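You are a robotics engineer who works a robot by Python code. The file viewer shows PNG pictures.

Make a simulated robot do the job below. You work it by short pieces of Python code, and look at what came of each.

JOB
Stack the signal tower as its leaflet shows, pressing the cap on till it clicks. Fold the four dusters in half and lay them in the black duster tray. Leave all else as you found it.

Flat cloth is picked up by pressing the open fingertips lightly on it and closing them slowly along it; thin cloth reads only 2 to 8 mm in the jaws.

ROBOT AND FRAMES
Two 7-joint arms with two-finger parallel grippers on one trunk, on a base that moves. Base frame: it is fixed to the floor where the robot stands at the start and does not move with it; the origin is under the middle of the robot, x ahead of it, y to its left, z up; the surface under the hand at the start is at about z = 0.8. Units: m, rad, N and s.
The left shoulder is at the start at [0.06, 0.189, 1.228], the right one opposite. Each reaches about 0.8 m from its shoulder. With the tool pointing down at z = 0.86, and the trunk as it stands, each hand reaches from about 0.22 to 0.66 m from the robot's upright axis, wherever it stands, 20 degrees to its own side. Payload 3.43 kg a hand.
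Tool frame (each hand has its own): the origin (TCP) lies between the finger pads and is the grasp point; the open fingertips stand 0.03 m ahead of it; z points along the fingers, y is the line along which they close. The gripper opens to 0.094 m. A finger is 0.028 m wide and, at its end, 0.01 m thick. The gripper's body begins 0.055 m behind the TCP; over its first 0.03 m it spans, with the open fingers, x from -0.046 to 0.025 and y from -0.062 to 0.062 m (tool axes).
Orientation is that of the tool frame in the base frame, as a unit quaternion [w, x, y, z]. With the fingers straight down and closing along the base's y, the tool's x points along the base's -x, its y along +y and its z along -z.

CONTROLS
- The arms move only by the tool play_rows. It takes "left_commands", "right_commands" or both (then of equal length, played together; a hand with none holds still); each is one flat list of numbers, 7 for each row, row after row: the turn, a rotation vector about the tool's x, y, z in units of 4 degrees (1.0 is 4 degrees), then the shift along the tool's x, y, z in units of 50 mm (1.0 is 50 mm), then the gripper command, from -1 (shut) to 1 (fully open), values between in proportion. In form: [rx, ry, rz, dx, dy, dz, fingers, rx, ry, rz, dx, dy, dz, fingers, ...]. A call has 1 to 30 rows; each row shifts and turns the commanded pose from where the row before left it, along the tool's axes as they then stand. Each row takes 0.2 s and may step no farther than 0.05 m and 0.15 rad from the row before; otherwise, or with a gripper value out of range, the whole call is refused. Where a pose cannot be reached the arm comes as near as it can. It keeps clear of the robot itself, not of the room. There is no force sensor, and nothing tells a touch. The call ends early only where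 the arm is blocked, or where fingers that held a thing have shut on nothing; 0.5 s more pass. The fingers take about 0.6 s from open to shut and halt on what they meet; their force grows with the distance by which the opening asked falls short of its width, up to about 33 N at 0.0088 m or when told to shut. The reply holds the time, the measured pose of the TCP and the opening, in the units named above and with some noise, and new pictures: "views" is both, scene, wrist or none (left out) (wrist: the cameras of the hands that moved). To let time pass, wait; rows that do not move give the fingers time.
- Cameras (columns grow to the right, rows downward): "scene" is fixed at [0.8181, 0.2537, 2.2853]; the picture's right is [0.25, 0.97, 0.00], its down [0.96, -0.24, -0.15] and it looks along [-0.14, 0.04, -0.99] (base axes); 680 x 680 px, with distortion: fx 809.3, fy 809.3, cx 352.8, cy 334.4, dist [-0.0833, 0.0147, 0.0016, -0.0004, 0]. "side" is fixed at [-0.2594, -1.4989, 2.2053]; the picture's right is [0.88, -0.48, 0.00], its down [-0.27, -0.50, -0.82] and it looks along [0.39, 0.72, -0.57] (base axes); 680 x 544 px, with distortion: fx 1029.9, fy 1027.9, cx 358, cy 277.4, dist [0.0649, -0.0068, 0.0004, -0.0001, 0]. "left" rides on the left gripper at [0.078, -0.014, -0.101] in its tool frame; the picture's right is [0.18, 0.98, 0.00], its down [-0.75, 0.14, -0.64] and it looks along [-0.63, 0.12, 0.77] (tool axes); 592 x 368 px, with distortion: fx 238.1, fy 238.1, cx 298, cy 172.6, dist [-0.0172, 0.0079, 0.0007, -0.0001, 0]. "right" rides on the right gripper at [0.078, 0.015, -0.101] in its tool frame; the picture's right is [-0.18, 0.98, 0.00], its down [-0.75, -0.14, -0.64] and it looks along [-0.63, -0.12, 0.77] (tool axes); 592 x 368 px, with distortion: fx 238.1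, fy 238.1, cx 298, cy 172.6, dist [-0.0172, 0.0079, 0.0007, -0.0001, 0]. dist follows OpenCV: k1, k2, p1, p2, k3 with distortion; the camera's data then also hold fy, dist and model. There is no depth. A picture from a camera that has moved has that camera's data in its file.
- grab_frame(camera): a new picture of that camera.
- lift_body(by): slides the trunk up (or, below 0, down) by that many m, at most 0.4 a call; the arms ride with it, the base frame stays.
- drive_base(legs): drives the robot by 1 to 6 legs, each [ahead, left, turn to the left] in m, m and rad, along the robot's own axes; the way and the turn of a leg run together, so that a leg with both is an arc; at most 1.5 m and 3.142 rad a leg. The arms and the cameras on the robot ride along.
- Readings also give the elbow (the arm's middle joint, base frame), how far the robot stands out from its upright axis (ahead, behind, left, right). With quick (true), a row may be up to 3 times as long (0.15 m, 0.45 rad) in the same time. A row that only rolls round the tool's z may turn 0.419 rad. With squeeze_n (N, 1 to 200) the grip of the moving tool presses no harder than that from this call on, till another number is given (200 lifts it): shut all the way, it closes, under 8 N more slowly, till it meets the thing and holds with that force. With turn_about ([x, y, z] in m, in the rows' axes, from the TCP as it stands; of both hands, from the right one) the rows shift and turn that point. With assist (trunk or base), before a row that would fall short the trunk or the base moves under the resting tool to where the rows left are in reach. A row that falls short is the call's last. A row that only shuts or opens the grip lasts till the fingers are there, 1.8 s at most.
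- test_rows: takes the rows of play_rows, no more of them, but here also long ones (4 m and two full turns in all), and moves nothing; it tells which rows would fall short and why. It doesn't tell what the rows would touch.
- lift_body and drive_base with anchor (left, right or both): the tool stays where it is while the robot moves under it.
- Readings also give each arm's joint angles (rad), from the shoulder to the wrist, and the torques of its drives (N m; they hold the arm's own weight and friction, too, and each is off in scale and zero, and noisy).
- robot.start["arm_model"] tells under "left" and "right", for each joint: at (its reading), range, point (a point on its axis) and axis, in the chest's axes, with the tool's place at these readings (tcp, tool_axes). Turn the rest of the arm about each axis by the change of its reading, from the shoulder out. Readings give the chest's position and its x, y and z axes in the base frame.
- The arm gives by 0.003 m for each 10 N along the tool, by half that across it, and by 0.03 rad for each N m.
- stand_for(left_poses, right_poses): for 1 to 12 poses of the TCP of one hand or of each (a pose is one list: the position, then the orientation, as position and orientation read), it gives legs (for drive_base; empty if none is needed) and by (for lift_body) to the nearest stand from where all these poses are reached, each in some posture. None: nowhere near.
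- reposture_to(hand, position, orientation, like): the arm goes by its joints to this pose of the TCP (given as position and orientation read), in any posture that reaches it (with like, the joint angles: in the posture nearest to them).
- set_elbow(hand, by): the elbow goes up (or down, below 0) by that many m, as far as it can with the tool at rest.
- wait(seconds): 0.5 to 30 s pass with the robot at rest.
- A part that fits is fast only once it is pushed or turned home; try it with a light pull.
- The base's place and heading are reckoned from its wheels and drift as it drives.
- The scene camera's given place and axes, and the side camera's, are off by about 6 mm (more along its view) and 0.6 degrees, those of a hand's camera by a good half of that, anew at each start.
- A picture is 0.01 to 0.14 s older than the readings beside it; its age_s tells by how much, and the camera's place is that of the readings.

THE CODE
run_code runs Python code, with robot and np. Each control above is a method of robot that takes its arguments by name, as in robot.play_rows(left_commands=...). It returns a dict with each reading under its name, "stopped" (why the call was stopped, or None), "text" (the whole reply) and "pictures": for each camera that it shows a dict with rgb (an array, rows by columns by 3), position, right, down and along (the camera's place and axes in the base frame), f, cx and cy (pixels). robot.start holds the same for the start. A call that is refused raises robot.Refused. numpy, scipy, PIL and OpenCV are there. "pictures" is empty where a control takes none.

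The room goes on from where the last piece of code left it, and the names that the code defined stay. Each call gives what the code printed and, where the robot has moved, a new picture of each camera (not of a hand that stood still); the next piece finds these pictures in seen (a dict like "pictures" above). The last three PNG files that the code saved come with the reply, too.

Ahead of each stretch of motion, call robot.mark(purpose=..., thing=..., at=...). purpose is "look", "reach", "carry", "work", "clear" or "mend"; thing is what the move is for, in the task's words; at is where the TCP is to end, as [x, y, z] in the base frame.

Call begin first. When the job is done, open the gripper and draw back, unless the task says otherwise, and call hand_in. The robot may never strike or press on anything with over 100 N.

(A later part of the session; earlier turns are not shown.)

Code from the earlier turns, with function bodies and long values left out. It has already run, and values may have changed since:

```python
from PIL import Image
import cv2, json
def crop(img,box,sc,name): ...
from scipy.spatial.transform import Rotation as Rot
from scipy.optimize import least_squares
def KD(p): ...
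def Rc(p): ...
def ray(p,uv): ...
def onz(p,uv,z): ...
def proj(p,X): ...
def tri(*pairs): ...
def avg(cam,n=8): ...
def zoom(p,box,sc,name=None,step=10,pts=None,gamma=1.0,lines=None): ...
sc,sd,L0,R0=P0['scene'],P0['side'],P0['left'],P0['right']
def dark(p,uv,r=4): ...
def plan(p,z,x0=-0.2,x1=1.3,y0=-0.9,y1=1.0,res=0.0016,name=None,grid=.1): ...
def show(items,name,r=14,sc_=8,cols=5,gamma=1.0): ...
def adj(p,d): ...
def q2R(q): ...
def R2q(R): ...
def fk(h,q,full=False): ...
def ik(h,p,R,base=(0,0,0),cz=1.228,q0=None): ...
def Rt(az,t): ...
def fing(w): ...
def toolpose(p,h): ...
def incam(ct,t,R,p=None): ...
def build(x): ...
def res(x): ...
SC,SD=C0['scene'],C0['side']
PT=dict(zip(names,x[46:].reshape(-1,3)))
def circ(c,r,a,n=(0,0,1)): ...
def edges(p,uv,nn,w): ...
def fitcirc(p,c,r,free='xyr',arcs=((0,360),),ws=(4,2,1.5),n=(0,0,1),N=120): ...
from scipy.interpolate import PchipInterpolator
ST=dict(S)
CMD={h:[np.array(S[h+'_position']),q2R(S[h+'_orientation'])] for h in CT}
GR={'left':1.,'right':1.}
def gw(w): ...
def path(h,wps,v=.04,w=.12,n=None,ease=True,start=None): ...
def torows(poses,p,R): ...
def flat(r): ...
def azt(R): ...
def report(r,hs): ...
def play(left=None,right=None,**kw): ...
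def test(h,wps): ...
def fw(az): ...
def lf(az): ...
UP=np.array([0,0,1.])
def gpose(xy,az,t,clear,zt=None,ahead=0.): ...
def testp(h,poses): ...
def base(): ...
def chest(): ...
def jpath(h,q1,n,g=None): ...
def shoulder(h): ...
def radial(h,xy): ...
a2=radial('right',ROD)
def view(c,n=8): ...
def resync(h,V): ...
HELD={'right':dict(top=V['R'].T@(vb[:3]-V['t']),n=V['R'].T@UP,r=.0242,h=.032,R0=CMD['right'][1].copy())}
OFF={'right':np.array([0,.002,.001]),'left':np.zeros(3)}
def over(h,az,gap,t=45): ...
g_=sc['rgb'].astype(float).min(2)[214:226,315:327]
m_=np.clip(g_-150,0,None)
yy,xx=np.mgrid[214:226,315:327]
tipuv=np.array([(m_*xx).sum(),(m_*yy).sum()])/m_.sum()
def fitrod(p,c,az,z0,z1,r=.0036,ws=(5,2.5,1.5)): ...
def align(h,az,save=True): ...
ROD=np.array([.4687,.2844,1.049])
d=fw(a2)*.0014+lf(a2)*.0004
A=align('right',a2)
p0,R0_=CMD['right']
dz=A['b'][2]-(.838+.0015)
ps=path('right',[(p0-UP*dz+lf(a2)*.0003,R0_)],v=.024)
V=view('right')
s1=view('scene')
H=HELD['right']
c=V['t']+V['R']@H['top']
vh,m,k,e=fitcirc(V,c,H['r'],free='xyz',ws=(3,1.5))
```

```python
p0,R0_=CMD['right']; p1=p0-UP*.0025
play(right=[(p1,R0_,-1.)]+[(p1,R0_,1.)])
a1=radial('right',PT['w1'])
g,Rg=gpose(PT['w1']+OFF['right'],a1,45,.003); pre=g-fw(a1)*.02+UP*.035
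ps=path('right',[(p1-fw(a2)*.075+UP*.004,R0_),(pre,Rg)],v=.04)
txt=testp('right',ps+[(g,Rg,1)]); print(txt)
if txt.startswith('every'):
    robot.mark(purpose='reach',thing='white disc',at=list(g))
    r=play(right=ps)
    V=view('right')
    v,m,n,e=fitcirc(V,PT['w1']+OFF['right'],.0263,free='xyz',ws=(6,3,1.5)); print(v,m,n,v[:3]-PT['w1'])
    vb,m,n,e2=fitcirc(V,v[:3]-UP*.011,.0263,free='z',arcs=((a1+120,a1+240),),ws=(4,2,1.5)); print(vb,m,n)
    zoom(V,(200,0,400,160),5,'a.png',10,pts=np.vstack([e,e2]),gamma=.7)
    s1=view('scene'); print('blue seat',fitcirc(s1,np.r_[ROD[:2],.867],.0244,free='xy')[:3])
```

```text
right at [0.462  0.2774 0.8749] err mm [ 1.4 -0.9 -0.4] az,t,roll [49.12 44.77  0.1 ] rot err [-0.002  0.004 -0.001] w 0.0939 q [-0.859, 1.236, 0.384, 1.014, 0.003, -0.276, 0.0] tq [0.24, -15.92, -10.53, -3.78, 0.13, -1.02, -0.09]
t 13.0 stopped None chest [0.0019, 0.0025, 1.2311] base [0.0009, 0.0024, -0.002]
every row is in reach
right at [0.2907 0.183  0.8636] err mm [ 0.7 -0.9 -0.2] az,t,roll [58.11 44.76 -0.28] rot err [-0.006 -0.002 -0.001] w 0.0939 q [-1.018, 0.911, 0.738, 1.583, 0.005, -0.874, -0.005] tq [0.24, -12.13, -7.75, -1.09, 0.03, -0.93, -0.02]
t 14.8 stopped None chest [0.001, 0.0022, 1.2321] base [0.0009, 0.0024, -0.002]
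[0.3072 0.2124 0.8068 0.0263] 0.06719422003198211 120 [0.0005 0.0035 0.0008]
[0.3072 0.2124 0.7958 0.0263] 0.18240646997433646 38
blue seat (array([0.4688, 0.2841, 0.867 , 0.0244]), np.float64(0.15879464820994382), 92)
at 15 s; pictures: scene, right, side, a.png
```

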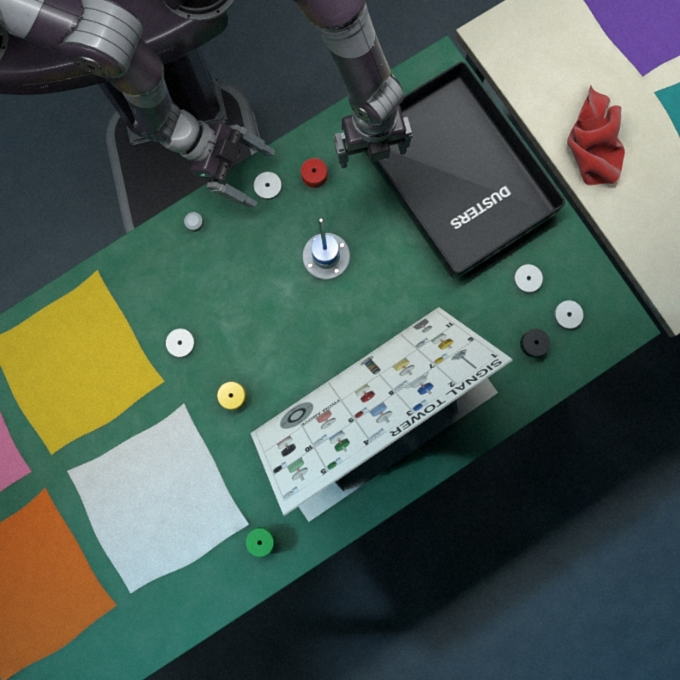

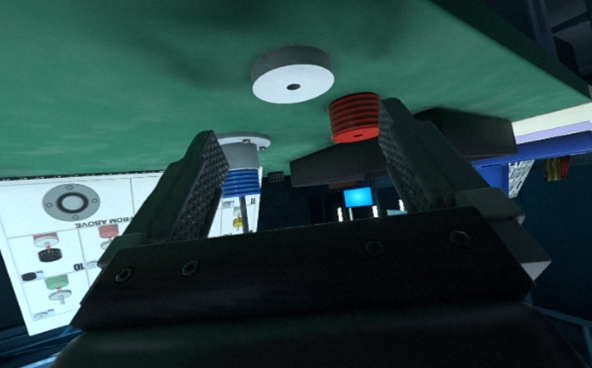

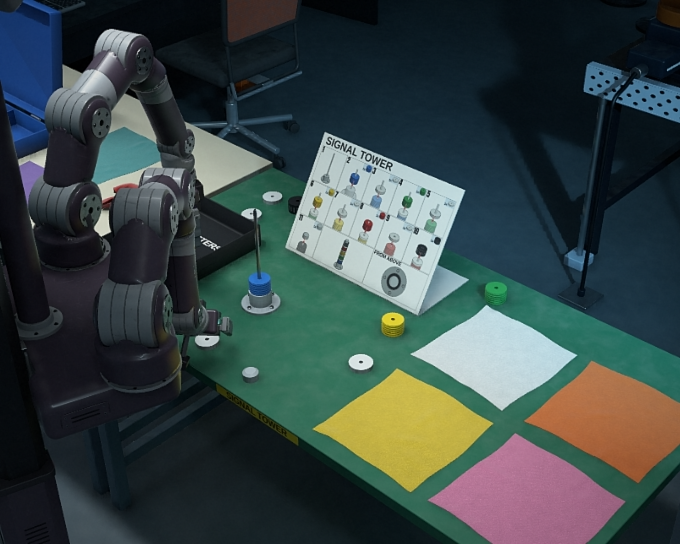

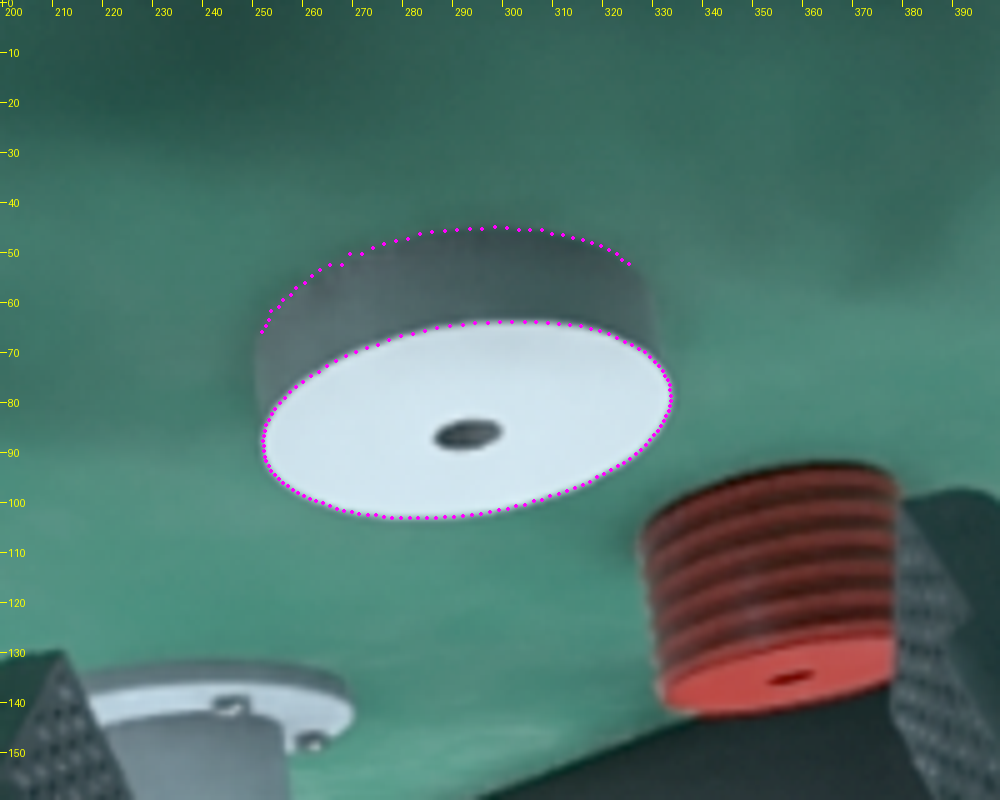

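```python
def grasp(h,v,hh,rr,az,t,clear,**kw):
    g,Rg=gpose(v[:2],az,t,clear,zt=v[2]-hh)
    ps=path(h,[(g,Rg)],v=.025)
    r=play(**{h:ps+[(g,Rg,-1.)]},**kw)
    V=view(h)
    vb,m,n,e=fitcirc(V,v[:3],rr,free='xyz',ws=(5,3,1.5))
    HELD[h]=dict(top=V['R'].T@(vb[:3]-V['t']),n=V['R'].T@UP,r=rr,h=hh,t=t)
    print(vb,round(m,2),n,'in tool',HELD[h]['top'])
    u=proj(V,vb[:3]); zoom(V,(int(u[0])-90,int(u[1])-90,int(u[0])+90,int(u[1])+50),5,'a.png',10,pts=e,gamma=.7)
resync('right',V)
grasp('right',v,.011,.0263,a1,45,.0025)
```

```text
right at [0.3014 0.2008 0.8292] err mm [ 0.4 -1.7  0.2] az,t,roll [58.27 45.35  0.46] rot err [0.009 0.004 0.002] w 0.0504 q [-1.012, 1.063, 0.698, 1.426, -0.01, -0.84, 0.009] tq [-0.02, -12.67, -7.25, -1.2, 0.17, -0.87, -0.09]
t 16.9 stopped None chest [0.0012, 0.0021, 1.232] base [0.0009, 0.0024, -0.002]
[0.3073 0.2115 0.8077 0.0263] 0.09 111 in tool [ 0.0068 -0.0003  0.0232]
at 17 s; pictures: scene, right, side, a.png
```

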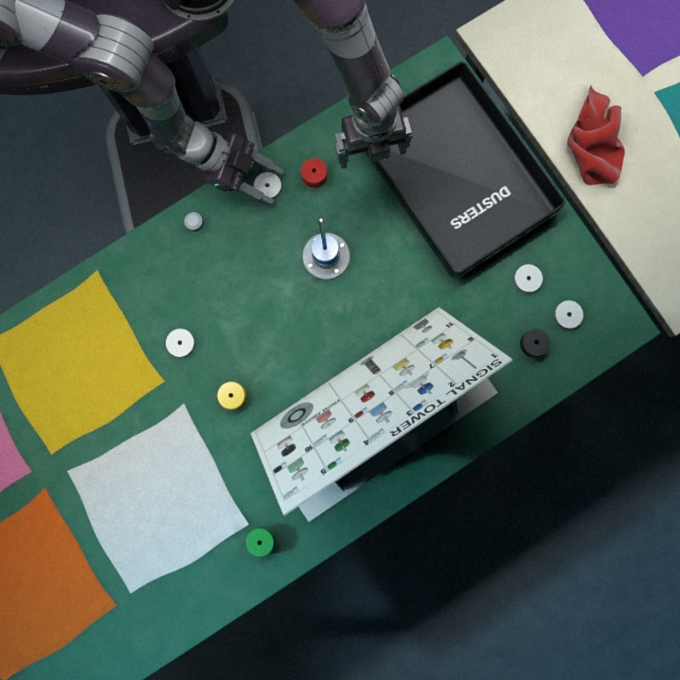

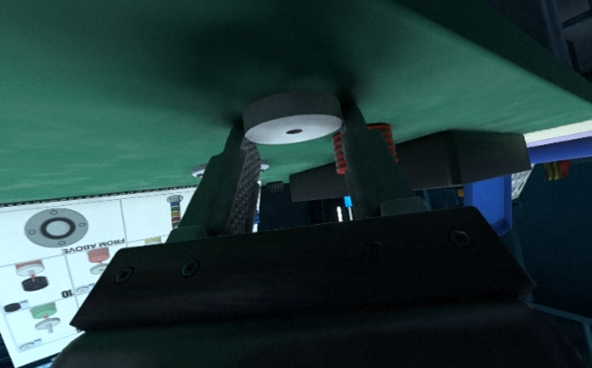

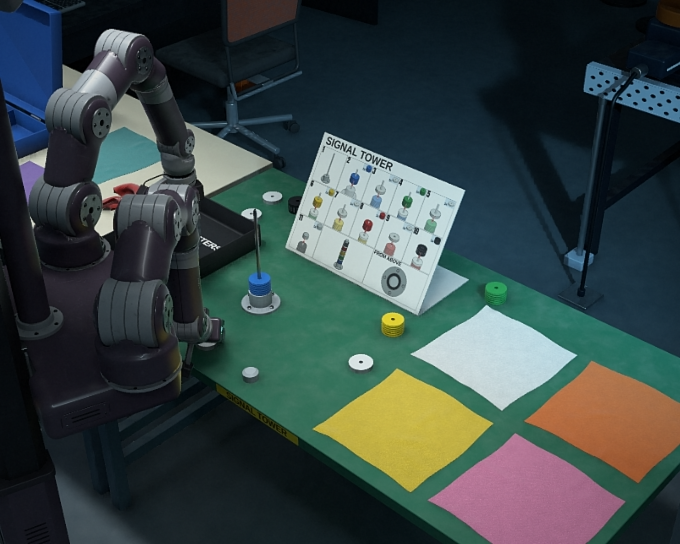

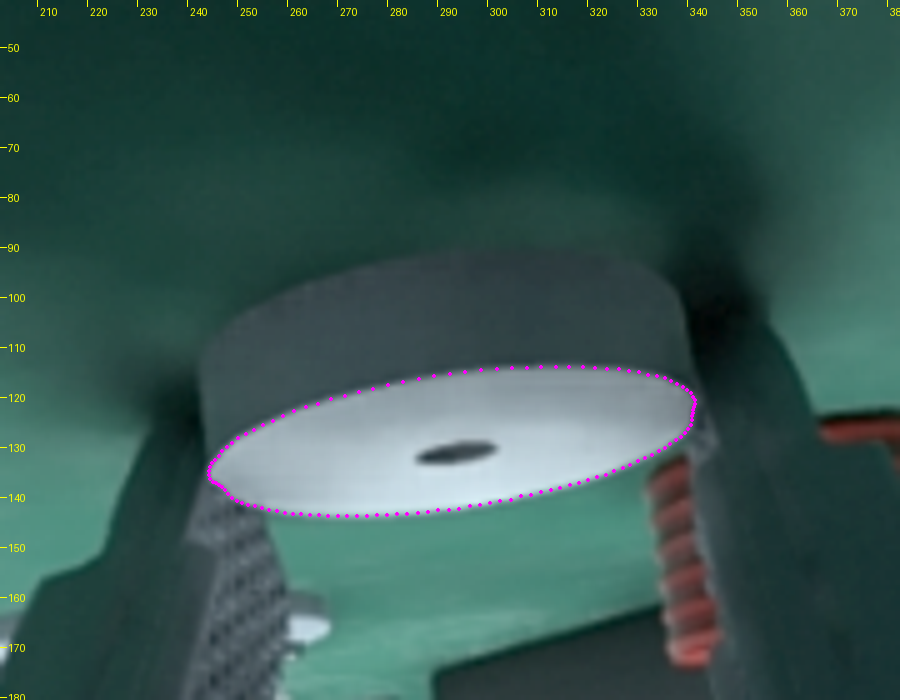

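```python
OFF['right']=np.array([.0005,.003,.001])
def carry(h,az,name,seatz,gap=.010,via=None):
    t=HELD[h]['t']; top,Rr=over(h,az,gap,t)
    p0,R0_=CMD[h]; a0=azt(R0_)[0]
    mid=p0+(top-p0)*np.array([.4,.4,0]); mid[2]=top[2]-.02
    ps=path(h,via(top,Rr) if via else [(p0+UP*.05,None),(mid,Rt(a0+.45*(az-a0),t)),(top,Rr)],v=.04)
    txt=testp(h,ps); print(txt)
    if txt.startswith('every'):
        robot.mark(purpose='carry',thing=name,at=list(top-UP*(gap+ROD[2]-seatz)))
        play(**{h:ps}); return align(h,az)
A=carry('right',a2,'white disc',.867)
```

```text
every row is in reach
right at [0.4623 0.2767 1.0911] err mm [ 0.9 -2.2  0.4] az,t,roll [49.18 45.28 -0.02] rot err [ 0.003 -0.003 -0.   ] w 0.0504 q [-0.857, 0.693, 0.325, 1.363, -0.04, -0.033, 0.038] tq [0.95, -15.07, -11.67, -4.97, 0.06, -1.08, 0.04]
t 19.6 stopped None chest [0.0019, 0.0023, 1.232] base [0.0009, 0.0024, -0.002]
hand: top moved in grip [ 0.1  0.1 -0. ] 0.18 106 lean deg [-0.31  0.28]
scene: top [0.4689 0.2839 1.0687 0.0261] 0.08 87 hole [0.4683 0.2834 1.0687]
scene says move: fwd 1.1 left 0.4 mm gap 10.2
hand says move: left 1.8 mm rod r 0.0038 0.17
at 20 s; pictures: scene, right, side, a.png
```

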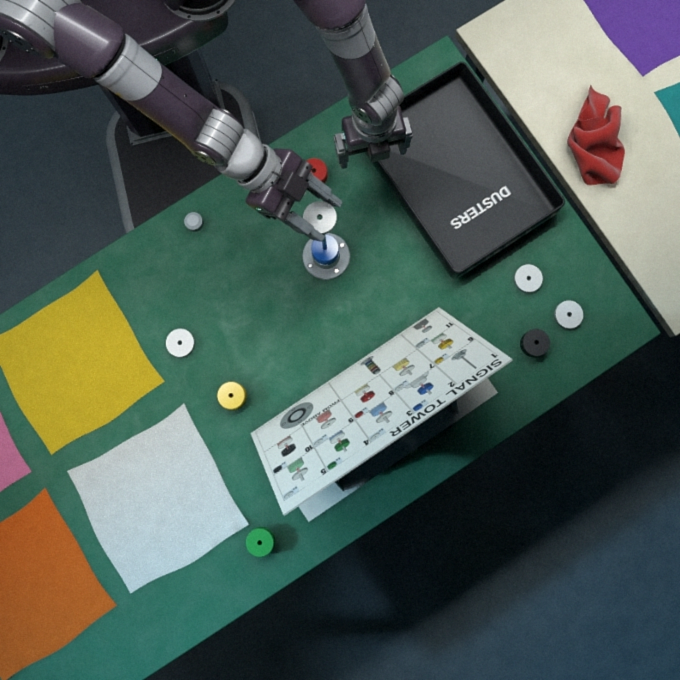

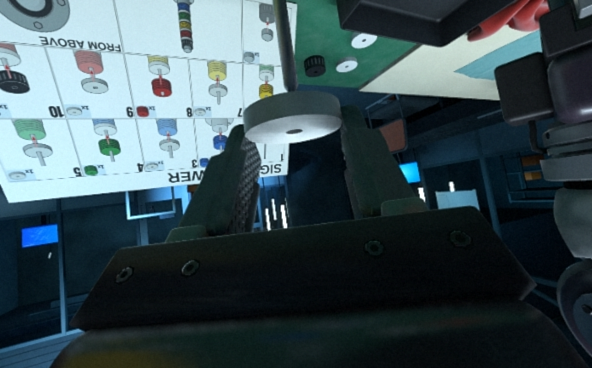

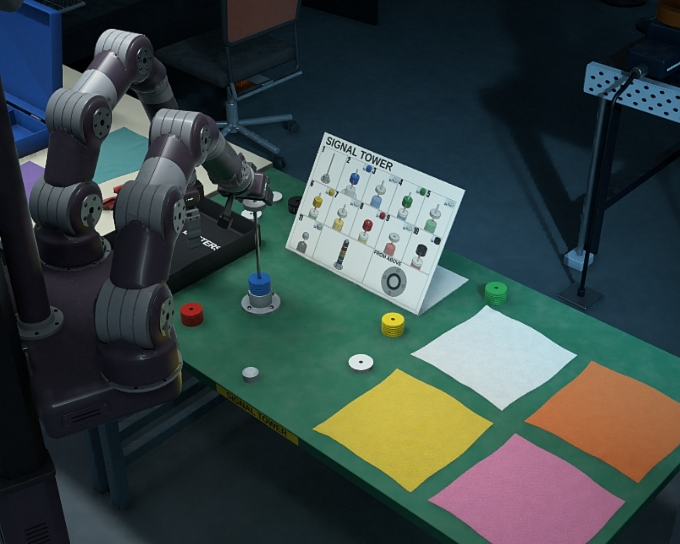

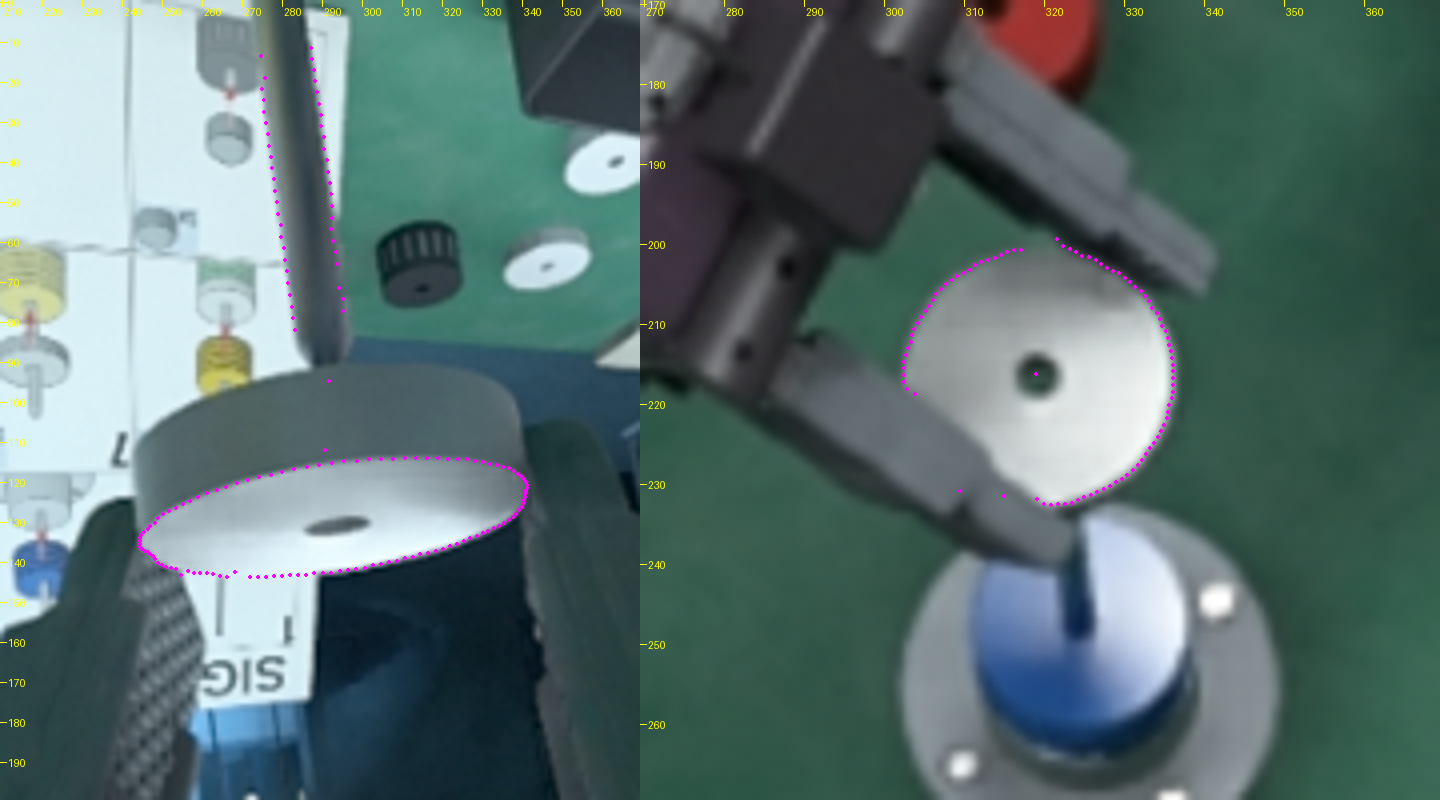

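```python
def thread(h,az,f,l,depth):
    p0,R0_=CMD[h]; d=fw(az)*f+lf(az)*l
    zs=[.002,.006,.011,.016,.022]+list(np.arange(.030,depth-.003,.010))
    zs=[z for z in zs if z<depth-.002]+[depth]
    play(**{h:[(p0+d-UP*z,R0_,GR[h]) for z in zs]})
    return ingrip(h,az)
def ingrip(h,az):
    H=HELD[h]; V=view(h); c=V['t']+V['R']@H['top']; n=V['R']@H['n']
    vh,m,k,e=fitcirc(V,c,H['r'],free='xyz',ws=(3,1.5),n=n); print('top',vh[:3],'moved in grip',np.round((vh[:3]-c)*1e3,1),round(m,2),k)
    u=proj(V,c); zoom(V,(int(u[0])-90,0,int(u[0])+90,200),4,'a.png',10,pts=e,gamma=.7)
    return vh[:3]
c=thread('right',a2,.0009,.0016,.030)
```

```text
right at [0.462  0.2781 1.0611] err mm [ 1.2 -2.5  0.4] az,t,roll [49.13 45.02  0.38] rot err [ 0.005  0.005 -0.001] w 0.0504 q [-0.859, 0.761, 0.328, 1.347, -0.073, -0.082, 0.079] tq [-0.02, -14.68, -11.13, -4.86, 0.13, -0.94, -0.06]
t 21.2 stopped None chest [0.002, 0.0023, 1.232] base [0.0009, 0.0024, -0.002]
top [0.4691 0.2879 1.0397] moved in grip [ 0.1  0.1 -0. ] 0.17 100
at 21 s; pictures: scene, right, side, a.png
```

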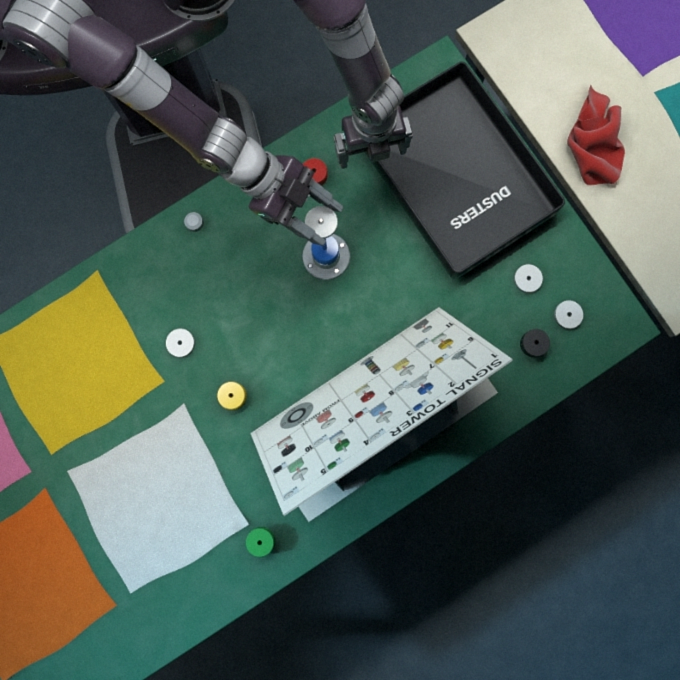

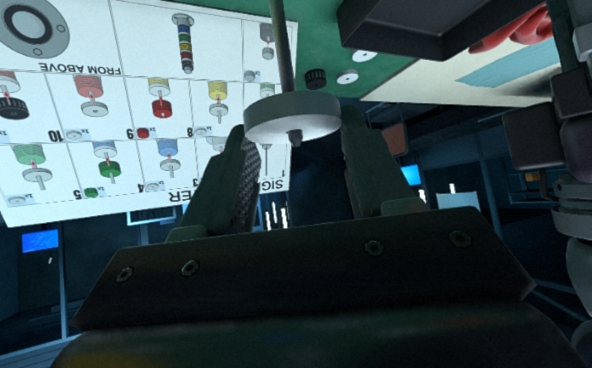

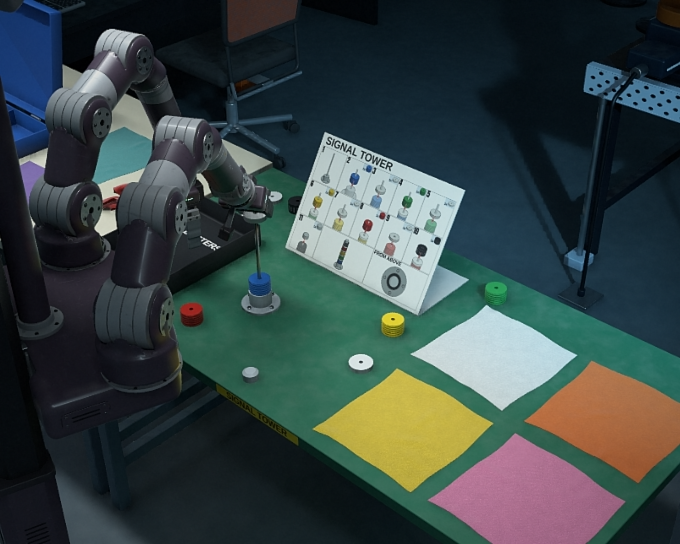

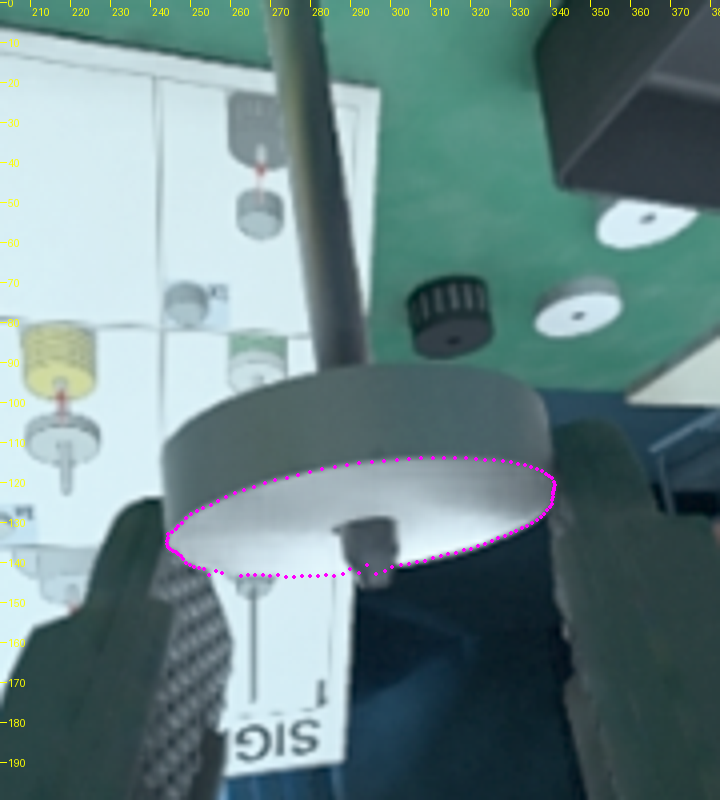

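```python
def lower(h,az,c,ztop):
    p0,R0_=CMD[h]
    play(**{h:path(h,[(p0-UP*(c[2]-ztop),R0_)],v=.026)})
    return ingrip(h,az)
c=lower('right',a2,c,.8792)
```

```text
right at [0.4612 0.2787 0.9004] err mm [ 0.4 -1.9  0.1] az,t,roll [49.24 44.9   0.39] rot err [0.003 0.006 0.001] w 0.0504 q [-0.86, 1.164, 0.375, 1.089, -0.012, -0.276, 0.017] tq [-0.57, -16.79, -11.62, -4.6, 0.06, -1.18, -0.09]
t 23.6 stopped None chest [0.0021, 0.0023, 1.2319] base [0.0009, 0.0024, -0.002]
top [0.4686 0.2889 0.8786] moved in grip [ 0.5  0.5 -0.2] 0.14 92
at 24 s; pictures: scene, right, side, a.png
```

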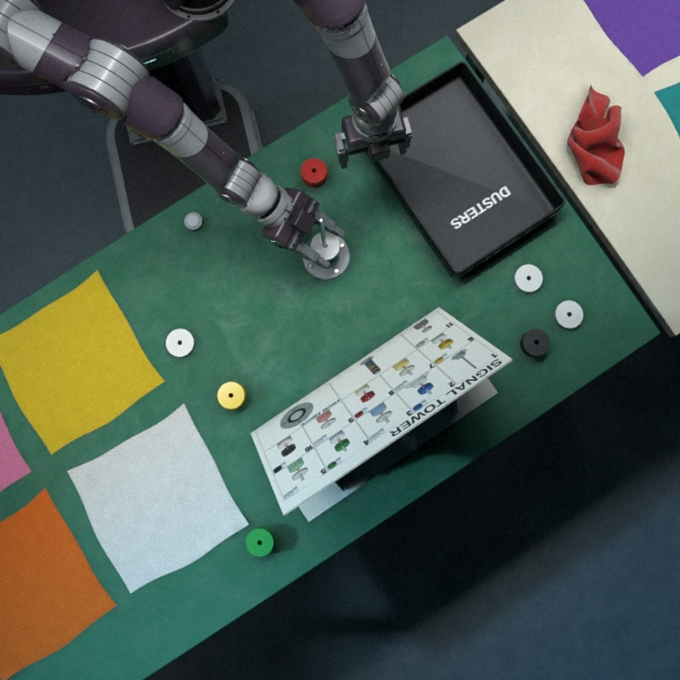

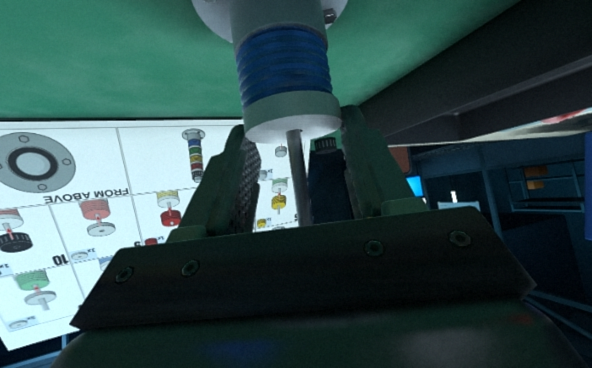

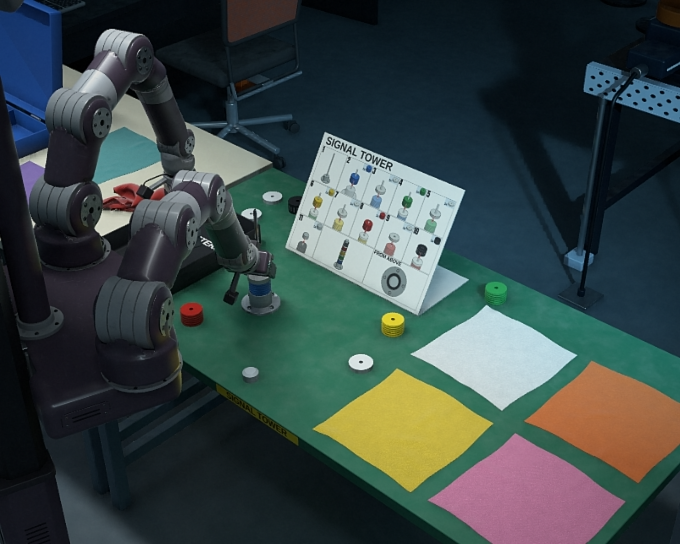

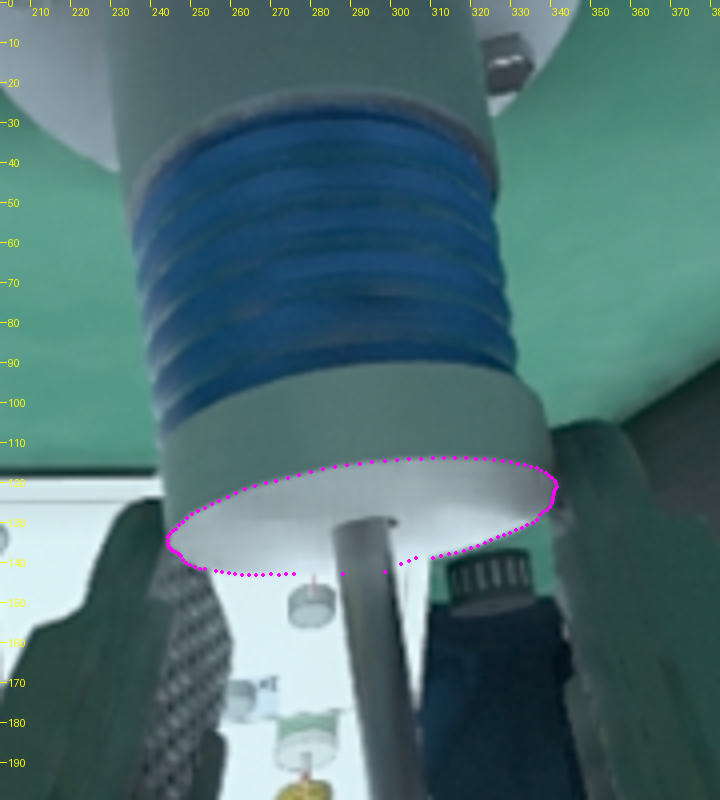

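```python
TH=np.arctan2(*(np.array([.4147,-.3452])-[.0856,.6257]))  # edge direction
TH=np.arctan2(.4147-.0856,.6257+.3452); print(np.degrees(TH))
EU=np.array([np.cos(TH),np.sin(TH),0]);EV=np.array([-np.sin(TH),np.cos(TH),0])
def uv_(p): return np.round([p[0]*EU[0]+p[1]*EU[1],p[0]*EV[0]+p[1]*EV[1]],3)
def W(u,v,z=0): return u*EU+v*EV+z*UP
print({k:uv_(p) for k,p in PT.items()})
def polar(h,p,R):
    s=shoulder(h); d=p-s; a=np.degrees(np.arctan2(d[1],d[0])); az,t,_=azt(R)
    return np.array([np.hypot(*d[:2]),a,p[2],t,(az-a+180)%360-180])
def unpolar(h,q):
    s=shoulder(h); p=s+fw(q[1])*q[0]; p[2]=q[2]; return p,Rt(q[1]+q[4],q[3])
def ppath(h,wps,v=.04,w=.12,g=None,start=None,n=None):
    "wps in (radius, azimuth, z, lean, yaw off radial) about the shoulder, or (p,R)"
    p0,R0_,g0=start if start is not None else (CMD[h][0],CMD[h][1],GR[h])
    Q=[polar(h,p0,R0_)]+[polar(h,*q) if len(q)==2 else np.array(q,float) for q in wps]
    PR=[unpolar(h,q) for q in Q]
    d=[max(np.linalg.norm(PR[i+1][0]-PR[i][0])/v,Rot.from_matrix(PR[i][1].T@PR[i+1][1]).magnitude()/w,.05) for i in range(len(wps))]
    s=np.r_[0,np.cumsum(d)]; f=PchipInterpolator(s,np.array(Q)); N=n or int(np.ceil(s[-1]+1))
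    while True:
        sp=np.ones(N); sp[0]=.55; sp[-1]=.45; u=np.minimum(np.cumsum(sp)/sp.sum(),1)
        out=[unpolar(h,f(a*s[-1]))+(g0 if g is None else g0+(g-g0)*min(1,a*1.3),) for a in u]
        if len(wps[-1])==2: out[-1]=(wps[-1][0],wps[-1][1],out[-1][2])
        pp=[p0]+[o[0] for o in out]; rr=[R0_]+[o[1] for o in out]
        if max(np.linalg.norm(np.diff(pp,axis=0),axis=1))<.0495 and max(Rot.from_matrix(rr[i].T@rr[i+1]).magnitude() for i in range(N))<.148: return out
        N+=1
def drive(legs,**kw):
    b0=base(); c0=np.array(ST['chest position']); r=robot.drive_base(legs=[[float(a) for a in l] for l in legs],**kw); ST.update(r); b1=base()
    Rz=Rot.from_euler('z',b1[2]-b0[2]).as_matrix()
    for h in CMD:
        CMD[h]=[np.r_[b1[:2],0]+Rz@(CMD[h][0]-np.r_[b0[:2],0]),Rz@CMD[h][1]]
    if r['stopped']: print(r['text'])
    report(r,['left','right']); return r
def leg(xy,th,b=None):
    "one arc from the base's pose to (xy,th)"
    b=base() if b is None else b; d=Rot.from_euler('z',-b[2]).as_matrix()[:2,:2]@(np.array(xy[:2])-b[:2]); a=th-b[2]
    if abs(a)<1e-4: return [d[0],d[1],a]
    Vm=np.array([[np.sin(a),-(1-np.cos(a))],[1-np.cos(a),np.sin(a)]])/a
    return list(np.linalg.solve(Vm,d))+[a]
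B=W(.20,-.15)
for k,cl in [('green',.007),('w2',.0025),('yellow',.007)]:
    s=B+W(.06,-.189); az=np.degrees(np.arctan2(*(PT[k]-s)[1::-1])); g,Rg=gpose(PT[k],az,45,cl)
    print(k,az,ik('right',g,Rg,base=(B[0],B[1],TH),cz=1.232))
az=np.degrees(np.arctan2(*(ROD-s)[1::-1]))
for zt in (1.06,.88): print(az,ik('right',*gpose(ROD,az,45,.007,zt=zt),base=(B[0],B[1],TH),cz=1.232))
p1,R1=CMD['right']; q=polar('right',p1,R1); print(q)
ps=[(p1,R1,1.)]; ps+=ppath('right',[(q[0]-.085,q[1],q[2]+.005,45,0),(.46,30,.915,45,0),(.45,6,.915,45,0)],start=ps[-1])
txt=testp('right',ps); print(txt,len(ps),leg(B,TH))
if txt.startswith('every'):
    robot.mark(purpose='clear',thing='white disc',at=list(ps[-1][0]))
    play(right=ps)
    robot.mark(purpose='reach',thing='green module',at=list(PT['green']))
    drive([leg(B,TH)])
```

```text
18.724800993964756
{'red': array([0.388, 0.186]), 'w1': array([0.357, 0.099]), 'w2': array([ 0.526, -0.199]), 'yellow': array([ 0.663, -0.169]), 'blue': array([ 0.453, -0.011]), 'green': array([ 0.913, -0.265]), 'w3': array([0.779, 0.415]), 'w4': array([0.877, 0.44 ]), 'black': array([0.886, 0.353]), 'cap': array([ 0.342, -0.057]), 'yFL': array([ 0.57 , -0.262]), 'yNL': array([ 0.317, -0.26 ]), 'yNR': array([ 0.321, -0.509]), 'yFR': array([ 0.57 , -0.511]), 'wNL': array([ 0.624, -0.252]), 'wNR': array([ 0.614, -0.502]), 'wFL': array([ 0.877, -0.267]), 'wFR': array([ 0.864, -0.517]), 'lfTL': array([0.884, 0.247]), 'lfTR': array([ 0.891, -0.175]), 'lfBL': array([0.732, 0.242]), 'lfBR': array([ 0.739, -0.178]), 'sc1': array([0.498, 0.119]), 'sc2': array([0.534, 0.083]), 'sc3': array([0.534, 0.155]), 'rodfoot': array([0.535, 0.119])}
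green 25.213932729954944 (array([-0.1152,  1.5941,  0.1257,  0.7689,  0.0172, -0.1308, -0.0165]), np.float64(1.4493554813260374e-06), np.float64(5.997018992414264e-06))
w2 46.510095215387146 (array([-0.4874,  0.888 ,  1.1797,  1.5804,  0.0023, -1.29  ,  0.0009]), np.float64(6.368781733137148e-07), np.float64(2.8308706653234244e-06))
yellow 41.63274888159779 (array([-0.4016,  0.9926,  0.8028,  1.463 ,  0.0023, -0.9003, -0.0006]), np.float64(3.8694195590807284e-07), np.float64(2.138900457764101e-06))
77.71863667051227 (array([-1.0276,  0.4116,  0.4608,  1.7124, -0.0077, -0.2266,  0.0066]), np.float64(4.5589768262958906e-07), np.float64(3.722171356841703e-06))
77.71863667051227 (array([-1.0279,  0.8746,  0.585 ,  1.4498, -0.003 , -0.5512,  0.0018]), np.float64(2.9021108620955275e-07), np.float64(2.0000691398646653e-06))
[ 0.6165 49.5018  0.9003 45.     -0.3218]
every row is in reach 14 [np.float64(0.2215735398407851), np.float64(-0.11799811208507316), np.float64(0.32880942912539185)]
right at [ 0.5085 -0.143   0.9131] err mm [ 0.6 -1.8 -1.9] az,t,roll [ 6.1  44.77  0.34] rot err [0.006 0.005 0.002] w 0.0939 q [-0.094, 0.731, 0.752, 1.648, -0.021, -0.773, 0.01] tq [0.32, -11.88, -8.28, -1.97, 0.11, -1.08, -0.1]
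t 27.9 stopped None chest [0.0022, 0.0011, 1.2319] base [0.0009, 0.0024, -0.002]
left at [0.4436 0.4117 0.9843] err mm [ 3.6 -0.4 -0.3] az,t,roll [19.11 -0.25 -0.07] rot err [ 0.001  0.002 -0.006] w 0.0939 q [0.632, 0.487, 0.508, 1.775, -0.002, 0.374, -0.635] tq [0.35, -9.48, -6.73, -4.32, 0.13, -0.05, -0.01]
right at [ 0.774  -0.0479  0.913 ] err mm [ 3.  -3.5 -2. ] az,t,roll [25.52 44.8   0.36] rot err [ 0.004  0.006 -0.002] w 0.0939 q [-0.094, 0.731, 0.752, 1.648, -0.021, -0.773, 0.01] tq [0.12, -12.63, -8.27, -1.46, 0.14, -1.08, -0.13]
t 30.4 stopped None chest [0.2484, -0.0795, 1.2321] base [0.2452, -0.0797, 0.341]
at 30 s; pictures: scene, right, left, side
```

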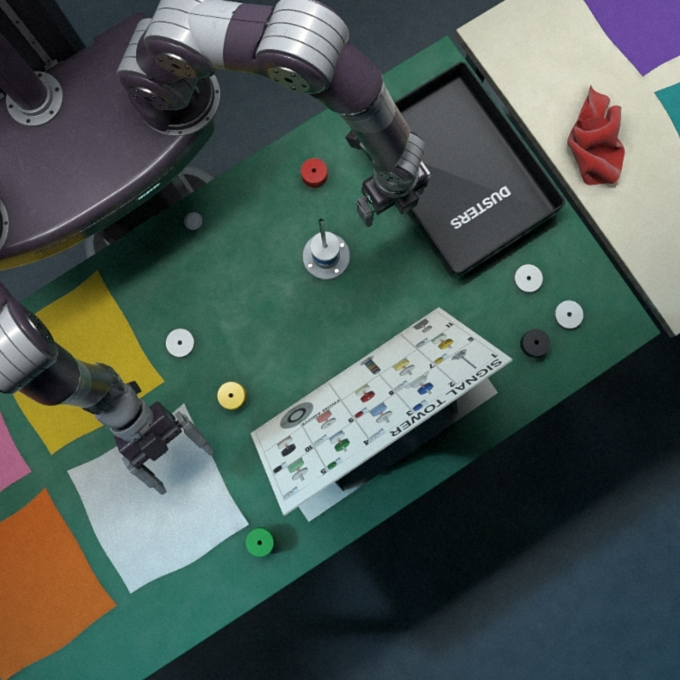

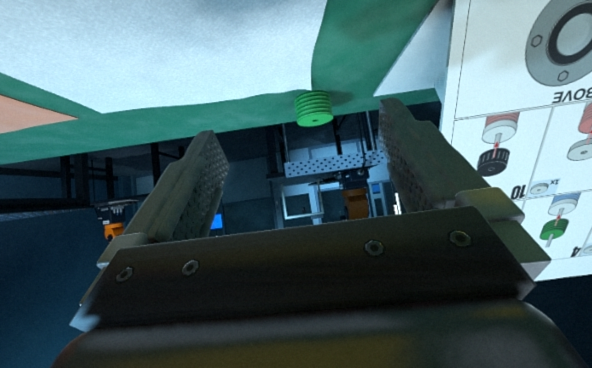

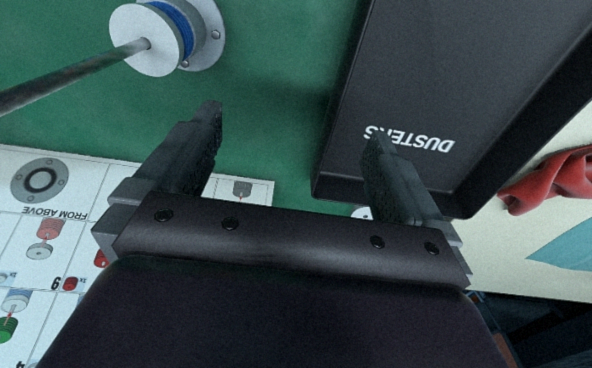

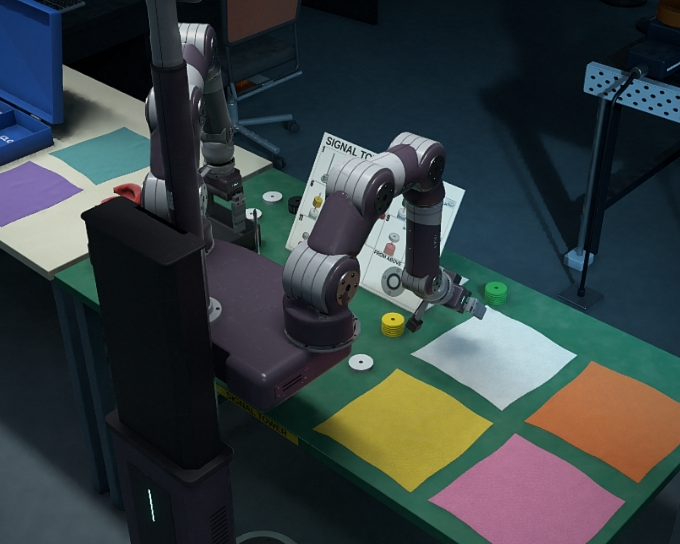

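```python
V=view('right');VL=view('left')
resync('right',V);resync('left',VL)
for h in CMD:  # the wrist is level by command
    az,t,_=azt(CMD[h][1]); CMD[h][1]=Rt(az,45 if h=='right' else 0)
def findcirc(V,c,r,free='xyz',span=.03,step=.003,n=(0,0,1)):
    "coarse search in the plane, then fit"
    img=cv2.GaussianBlur(V['rgb'].astype(np.float32),(0,0),1.5)
    gx=cv2.Sobel(img,cv2.CV_32F,1,0);gy=cv2.Sobel(img,cv2.CV_32F,0,1)
    a=np.linspace(0,2*np.pi,48,endpoint=False); best=(-1,None)
    for dx in np.arange(-span,span+1e-6,step):
        for dy in np.arange(-span,span+1e-6,step):
            cc=np.array(c)+[dx,dy,0]; uv=proj(V,circ(cc,r,a)); t=np.roll(uv,-1,0)-np.roll(uv,1,0); t/=np.linalg.norm(t,axis=1)[:,None]
            u=np.clip(uv[:,0].round().astype(int),0,img.shape[1]-1);v=np.clip(uv[:,1].round().astype(int),0,img.shape[0]-1)
            s=np.sqrt(np.linalg.norm(gx[v,u]*t[:,1:]-gy[v,u]*t[:,:1],axis=1)).sum()
            if s>best[0]: best=(s,cc)
    return fitcirc(V,best[1],r,free=free,ws=(4,2.5,1.5),n=n)
v,m,n,e=findcirc(V,PT['green']+[0,0,.001],.0242); print(v,m,n,v[:3]-PT['green'])
v2,m,n,e2=findcirc(VL,np.r_[ROD[:2],.878],.0263); print(v2,m,n,v2[:2]-ROD[:2])
zoom(V,(270,70,360,150),8,'a.png',10,pts=e); zoom(VL,(80,0,240,120),5,'b.png',10,pts=e2)
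```

```text
[0.9491 0.0478 0.8287 0.0242] 0.06399841676840323 82 [-0.001   0.0052  0.0015]
[0.473  0.2859 0.8755 0.0263] 0.06328030653510855 114 [0.0043 0.0015]
at 30 s; pictures: a.png, b.png
```

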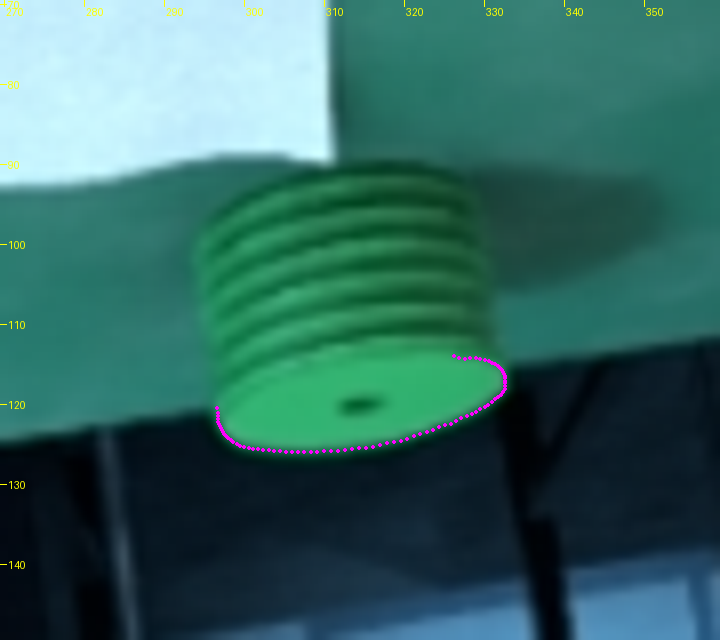

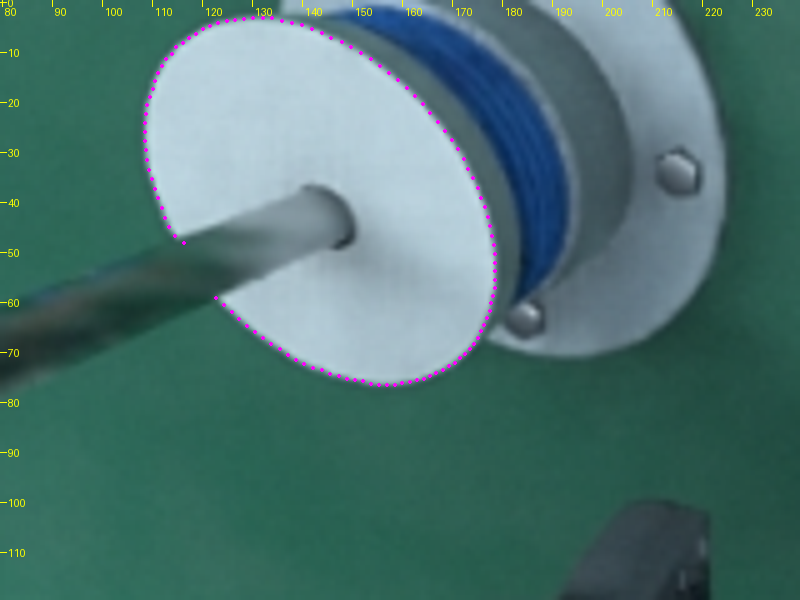

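```python
def approach(h,c,hh,rr,name,t=45,clear=.007,via=(),back=.02,up=.035,dyaw=0,first=None,v=.04):
    az=radial(h,c)+dyaw; g,Rg=gpose(c,az,t,clear,zt=c[2]-hh); pre=g-fw(az)*back+UP*up
    ps=list(first or [])
    ps+=ppath(h,list(via)+[(pre,Rg)],start=ps[-1] if ps else None,v=v)
    txt=testp(h,ps[:29]+[(g,Rg,1)]); print(txt,len(ps))
    if not txt.startswith('every'): return None,az
    robot.mark(purpose='reach',thing=name,at=list(g))
    play(**{h:ps})
    V=view(h); v,m,n,e=findcirc(V,c,rr,span=.009,step=.0015); print('part',v,round(m,2),n,'off',v[:3]-c)
    u=proj(V,v[:3]); zoom(V,(int(u[0])-90,max(0,int(u[1])-90),int(u[0])+90,int(u[1])+50),5,'a.png',10,pts=e,gamma=.7)
    dp=V['t']-CMD[h][0]; CMD[h][0]=V['t'].copy()
    return v,az
v,a1=approach('right',v[:3],.032,.0242,'green module')
```

```text
every row is in reach 6
right at [0.9206 0.0332 0.8691] err mm [-0.1 -0.5 -0.3] az,t,roll [25.98 44.68  0.32] rot err [ 0.003  0.007 -0.005] w 0.0939 q [-0.117, 1.265, 0.382, 0.972, -0.016, -0.26, 0.021] tq [-0.19, -16.47, -10.27, -3.9, 0.17, -1.11, -0.08]
t 32.0 stopped None chest [0.2488, -0.0793, 1.2322] base [0.2451, -0.0797, 0.341]
part [0.9521 0.0498 0.8283 0.0242] 0.11 102 off [ 0.003   0.0021 -0.0004]
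at 32 s; pictures: scene, right, side, a.png
```

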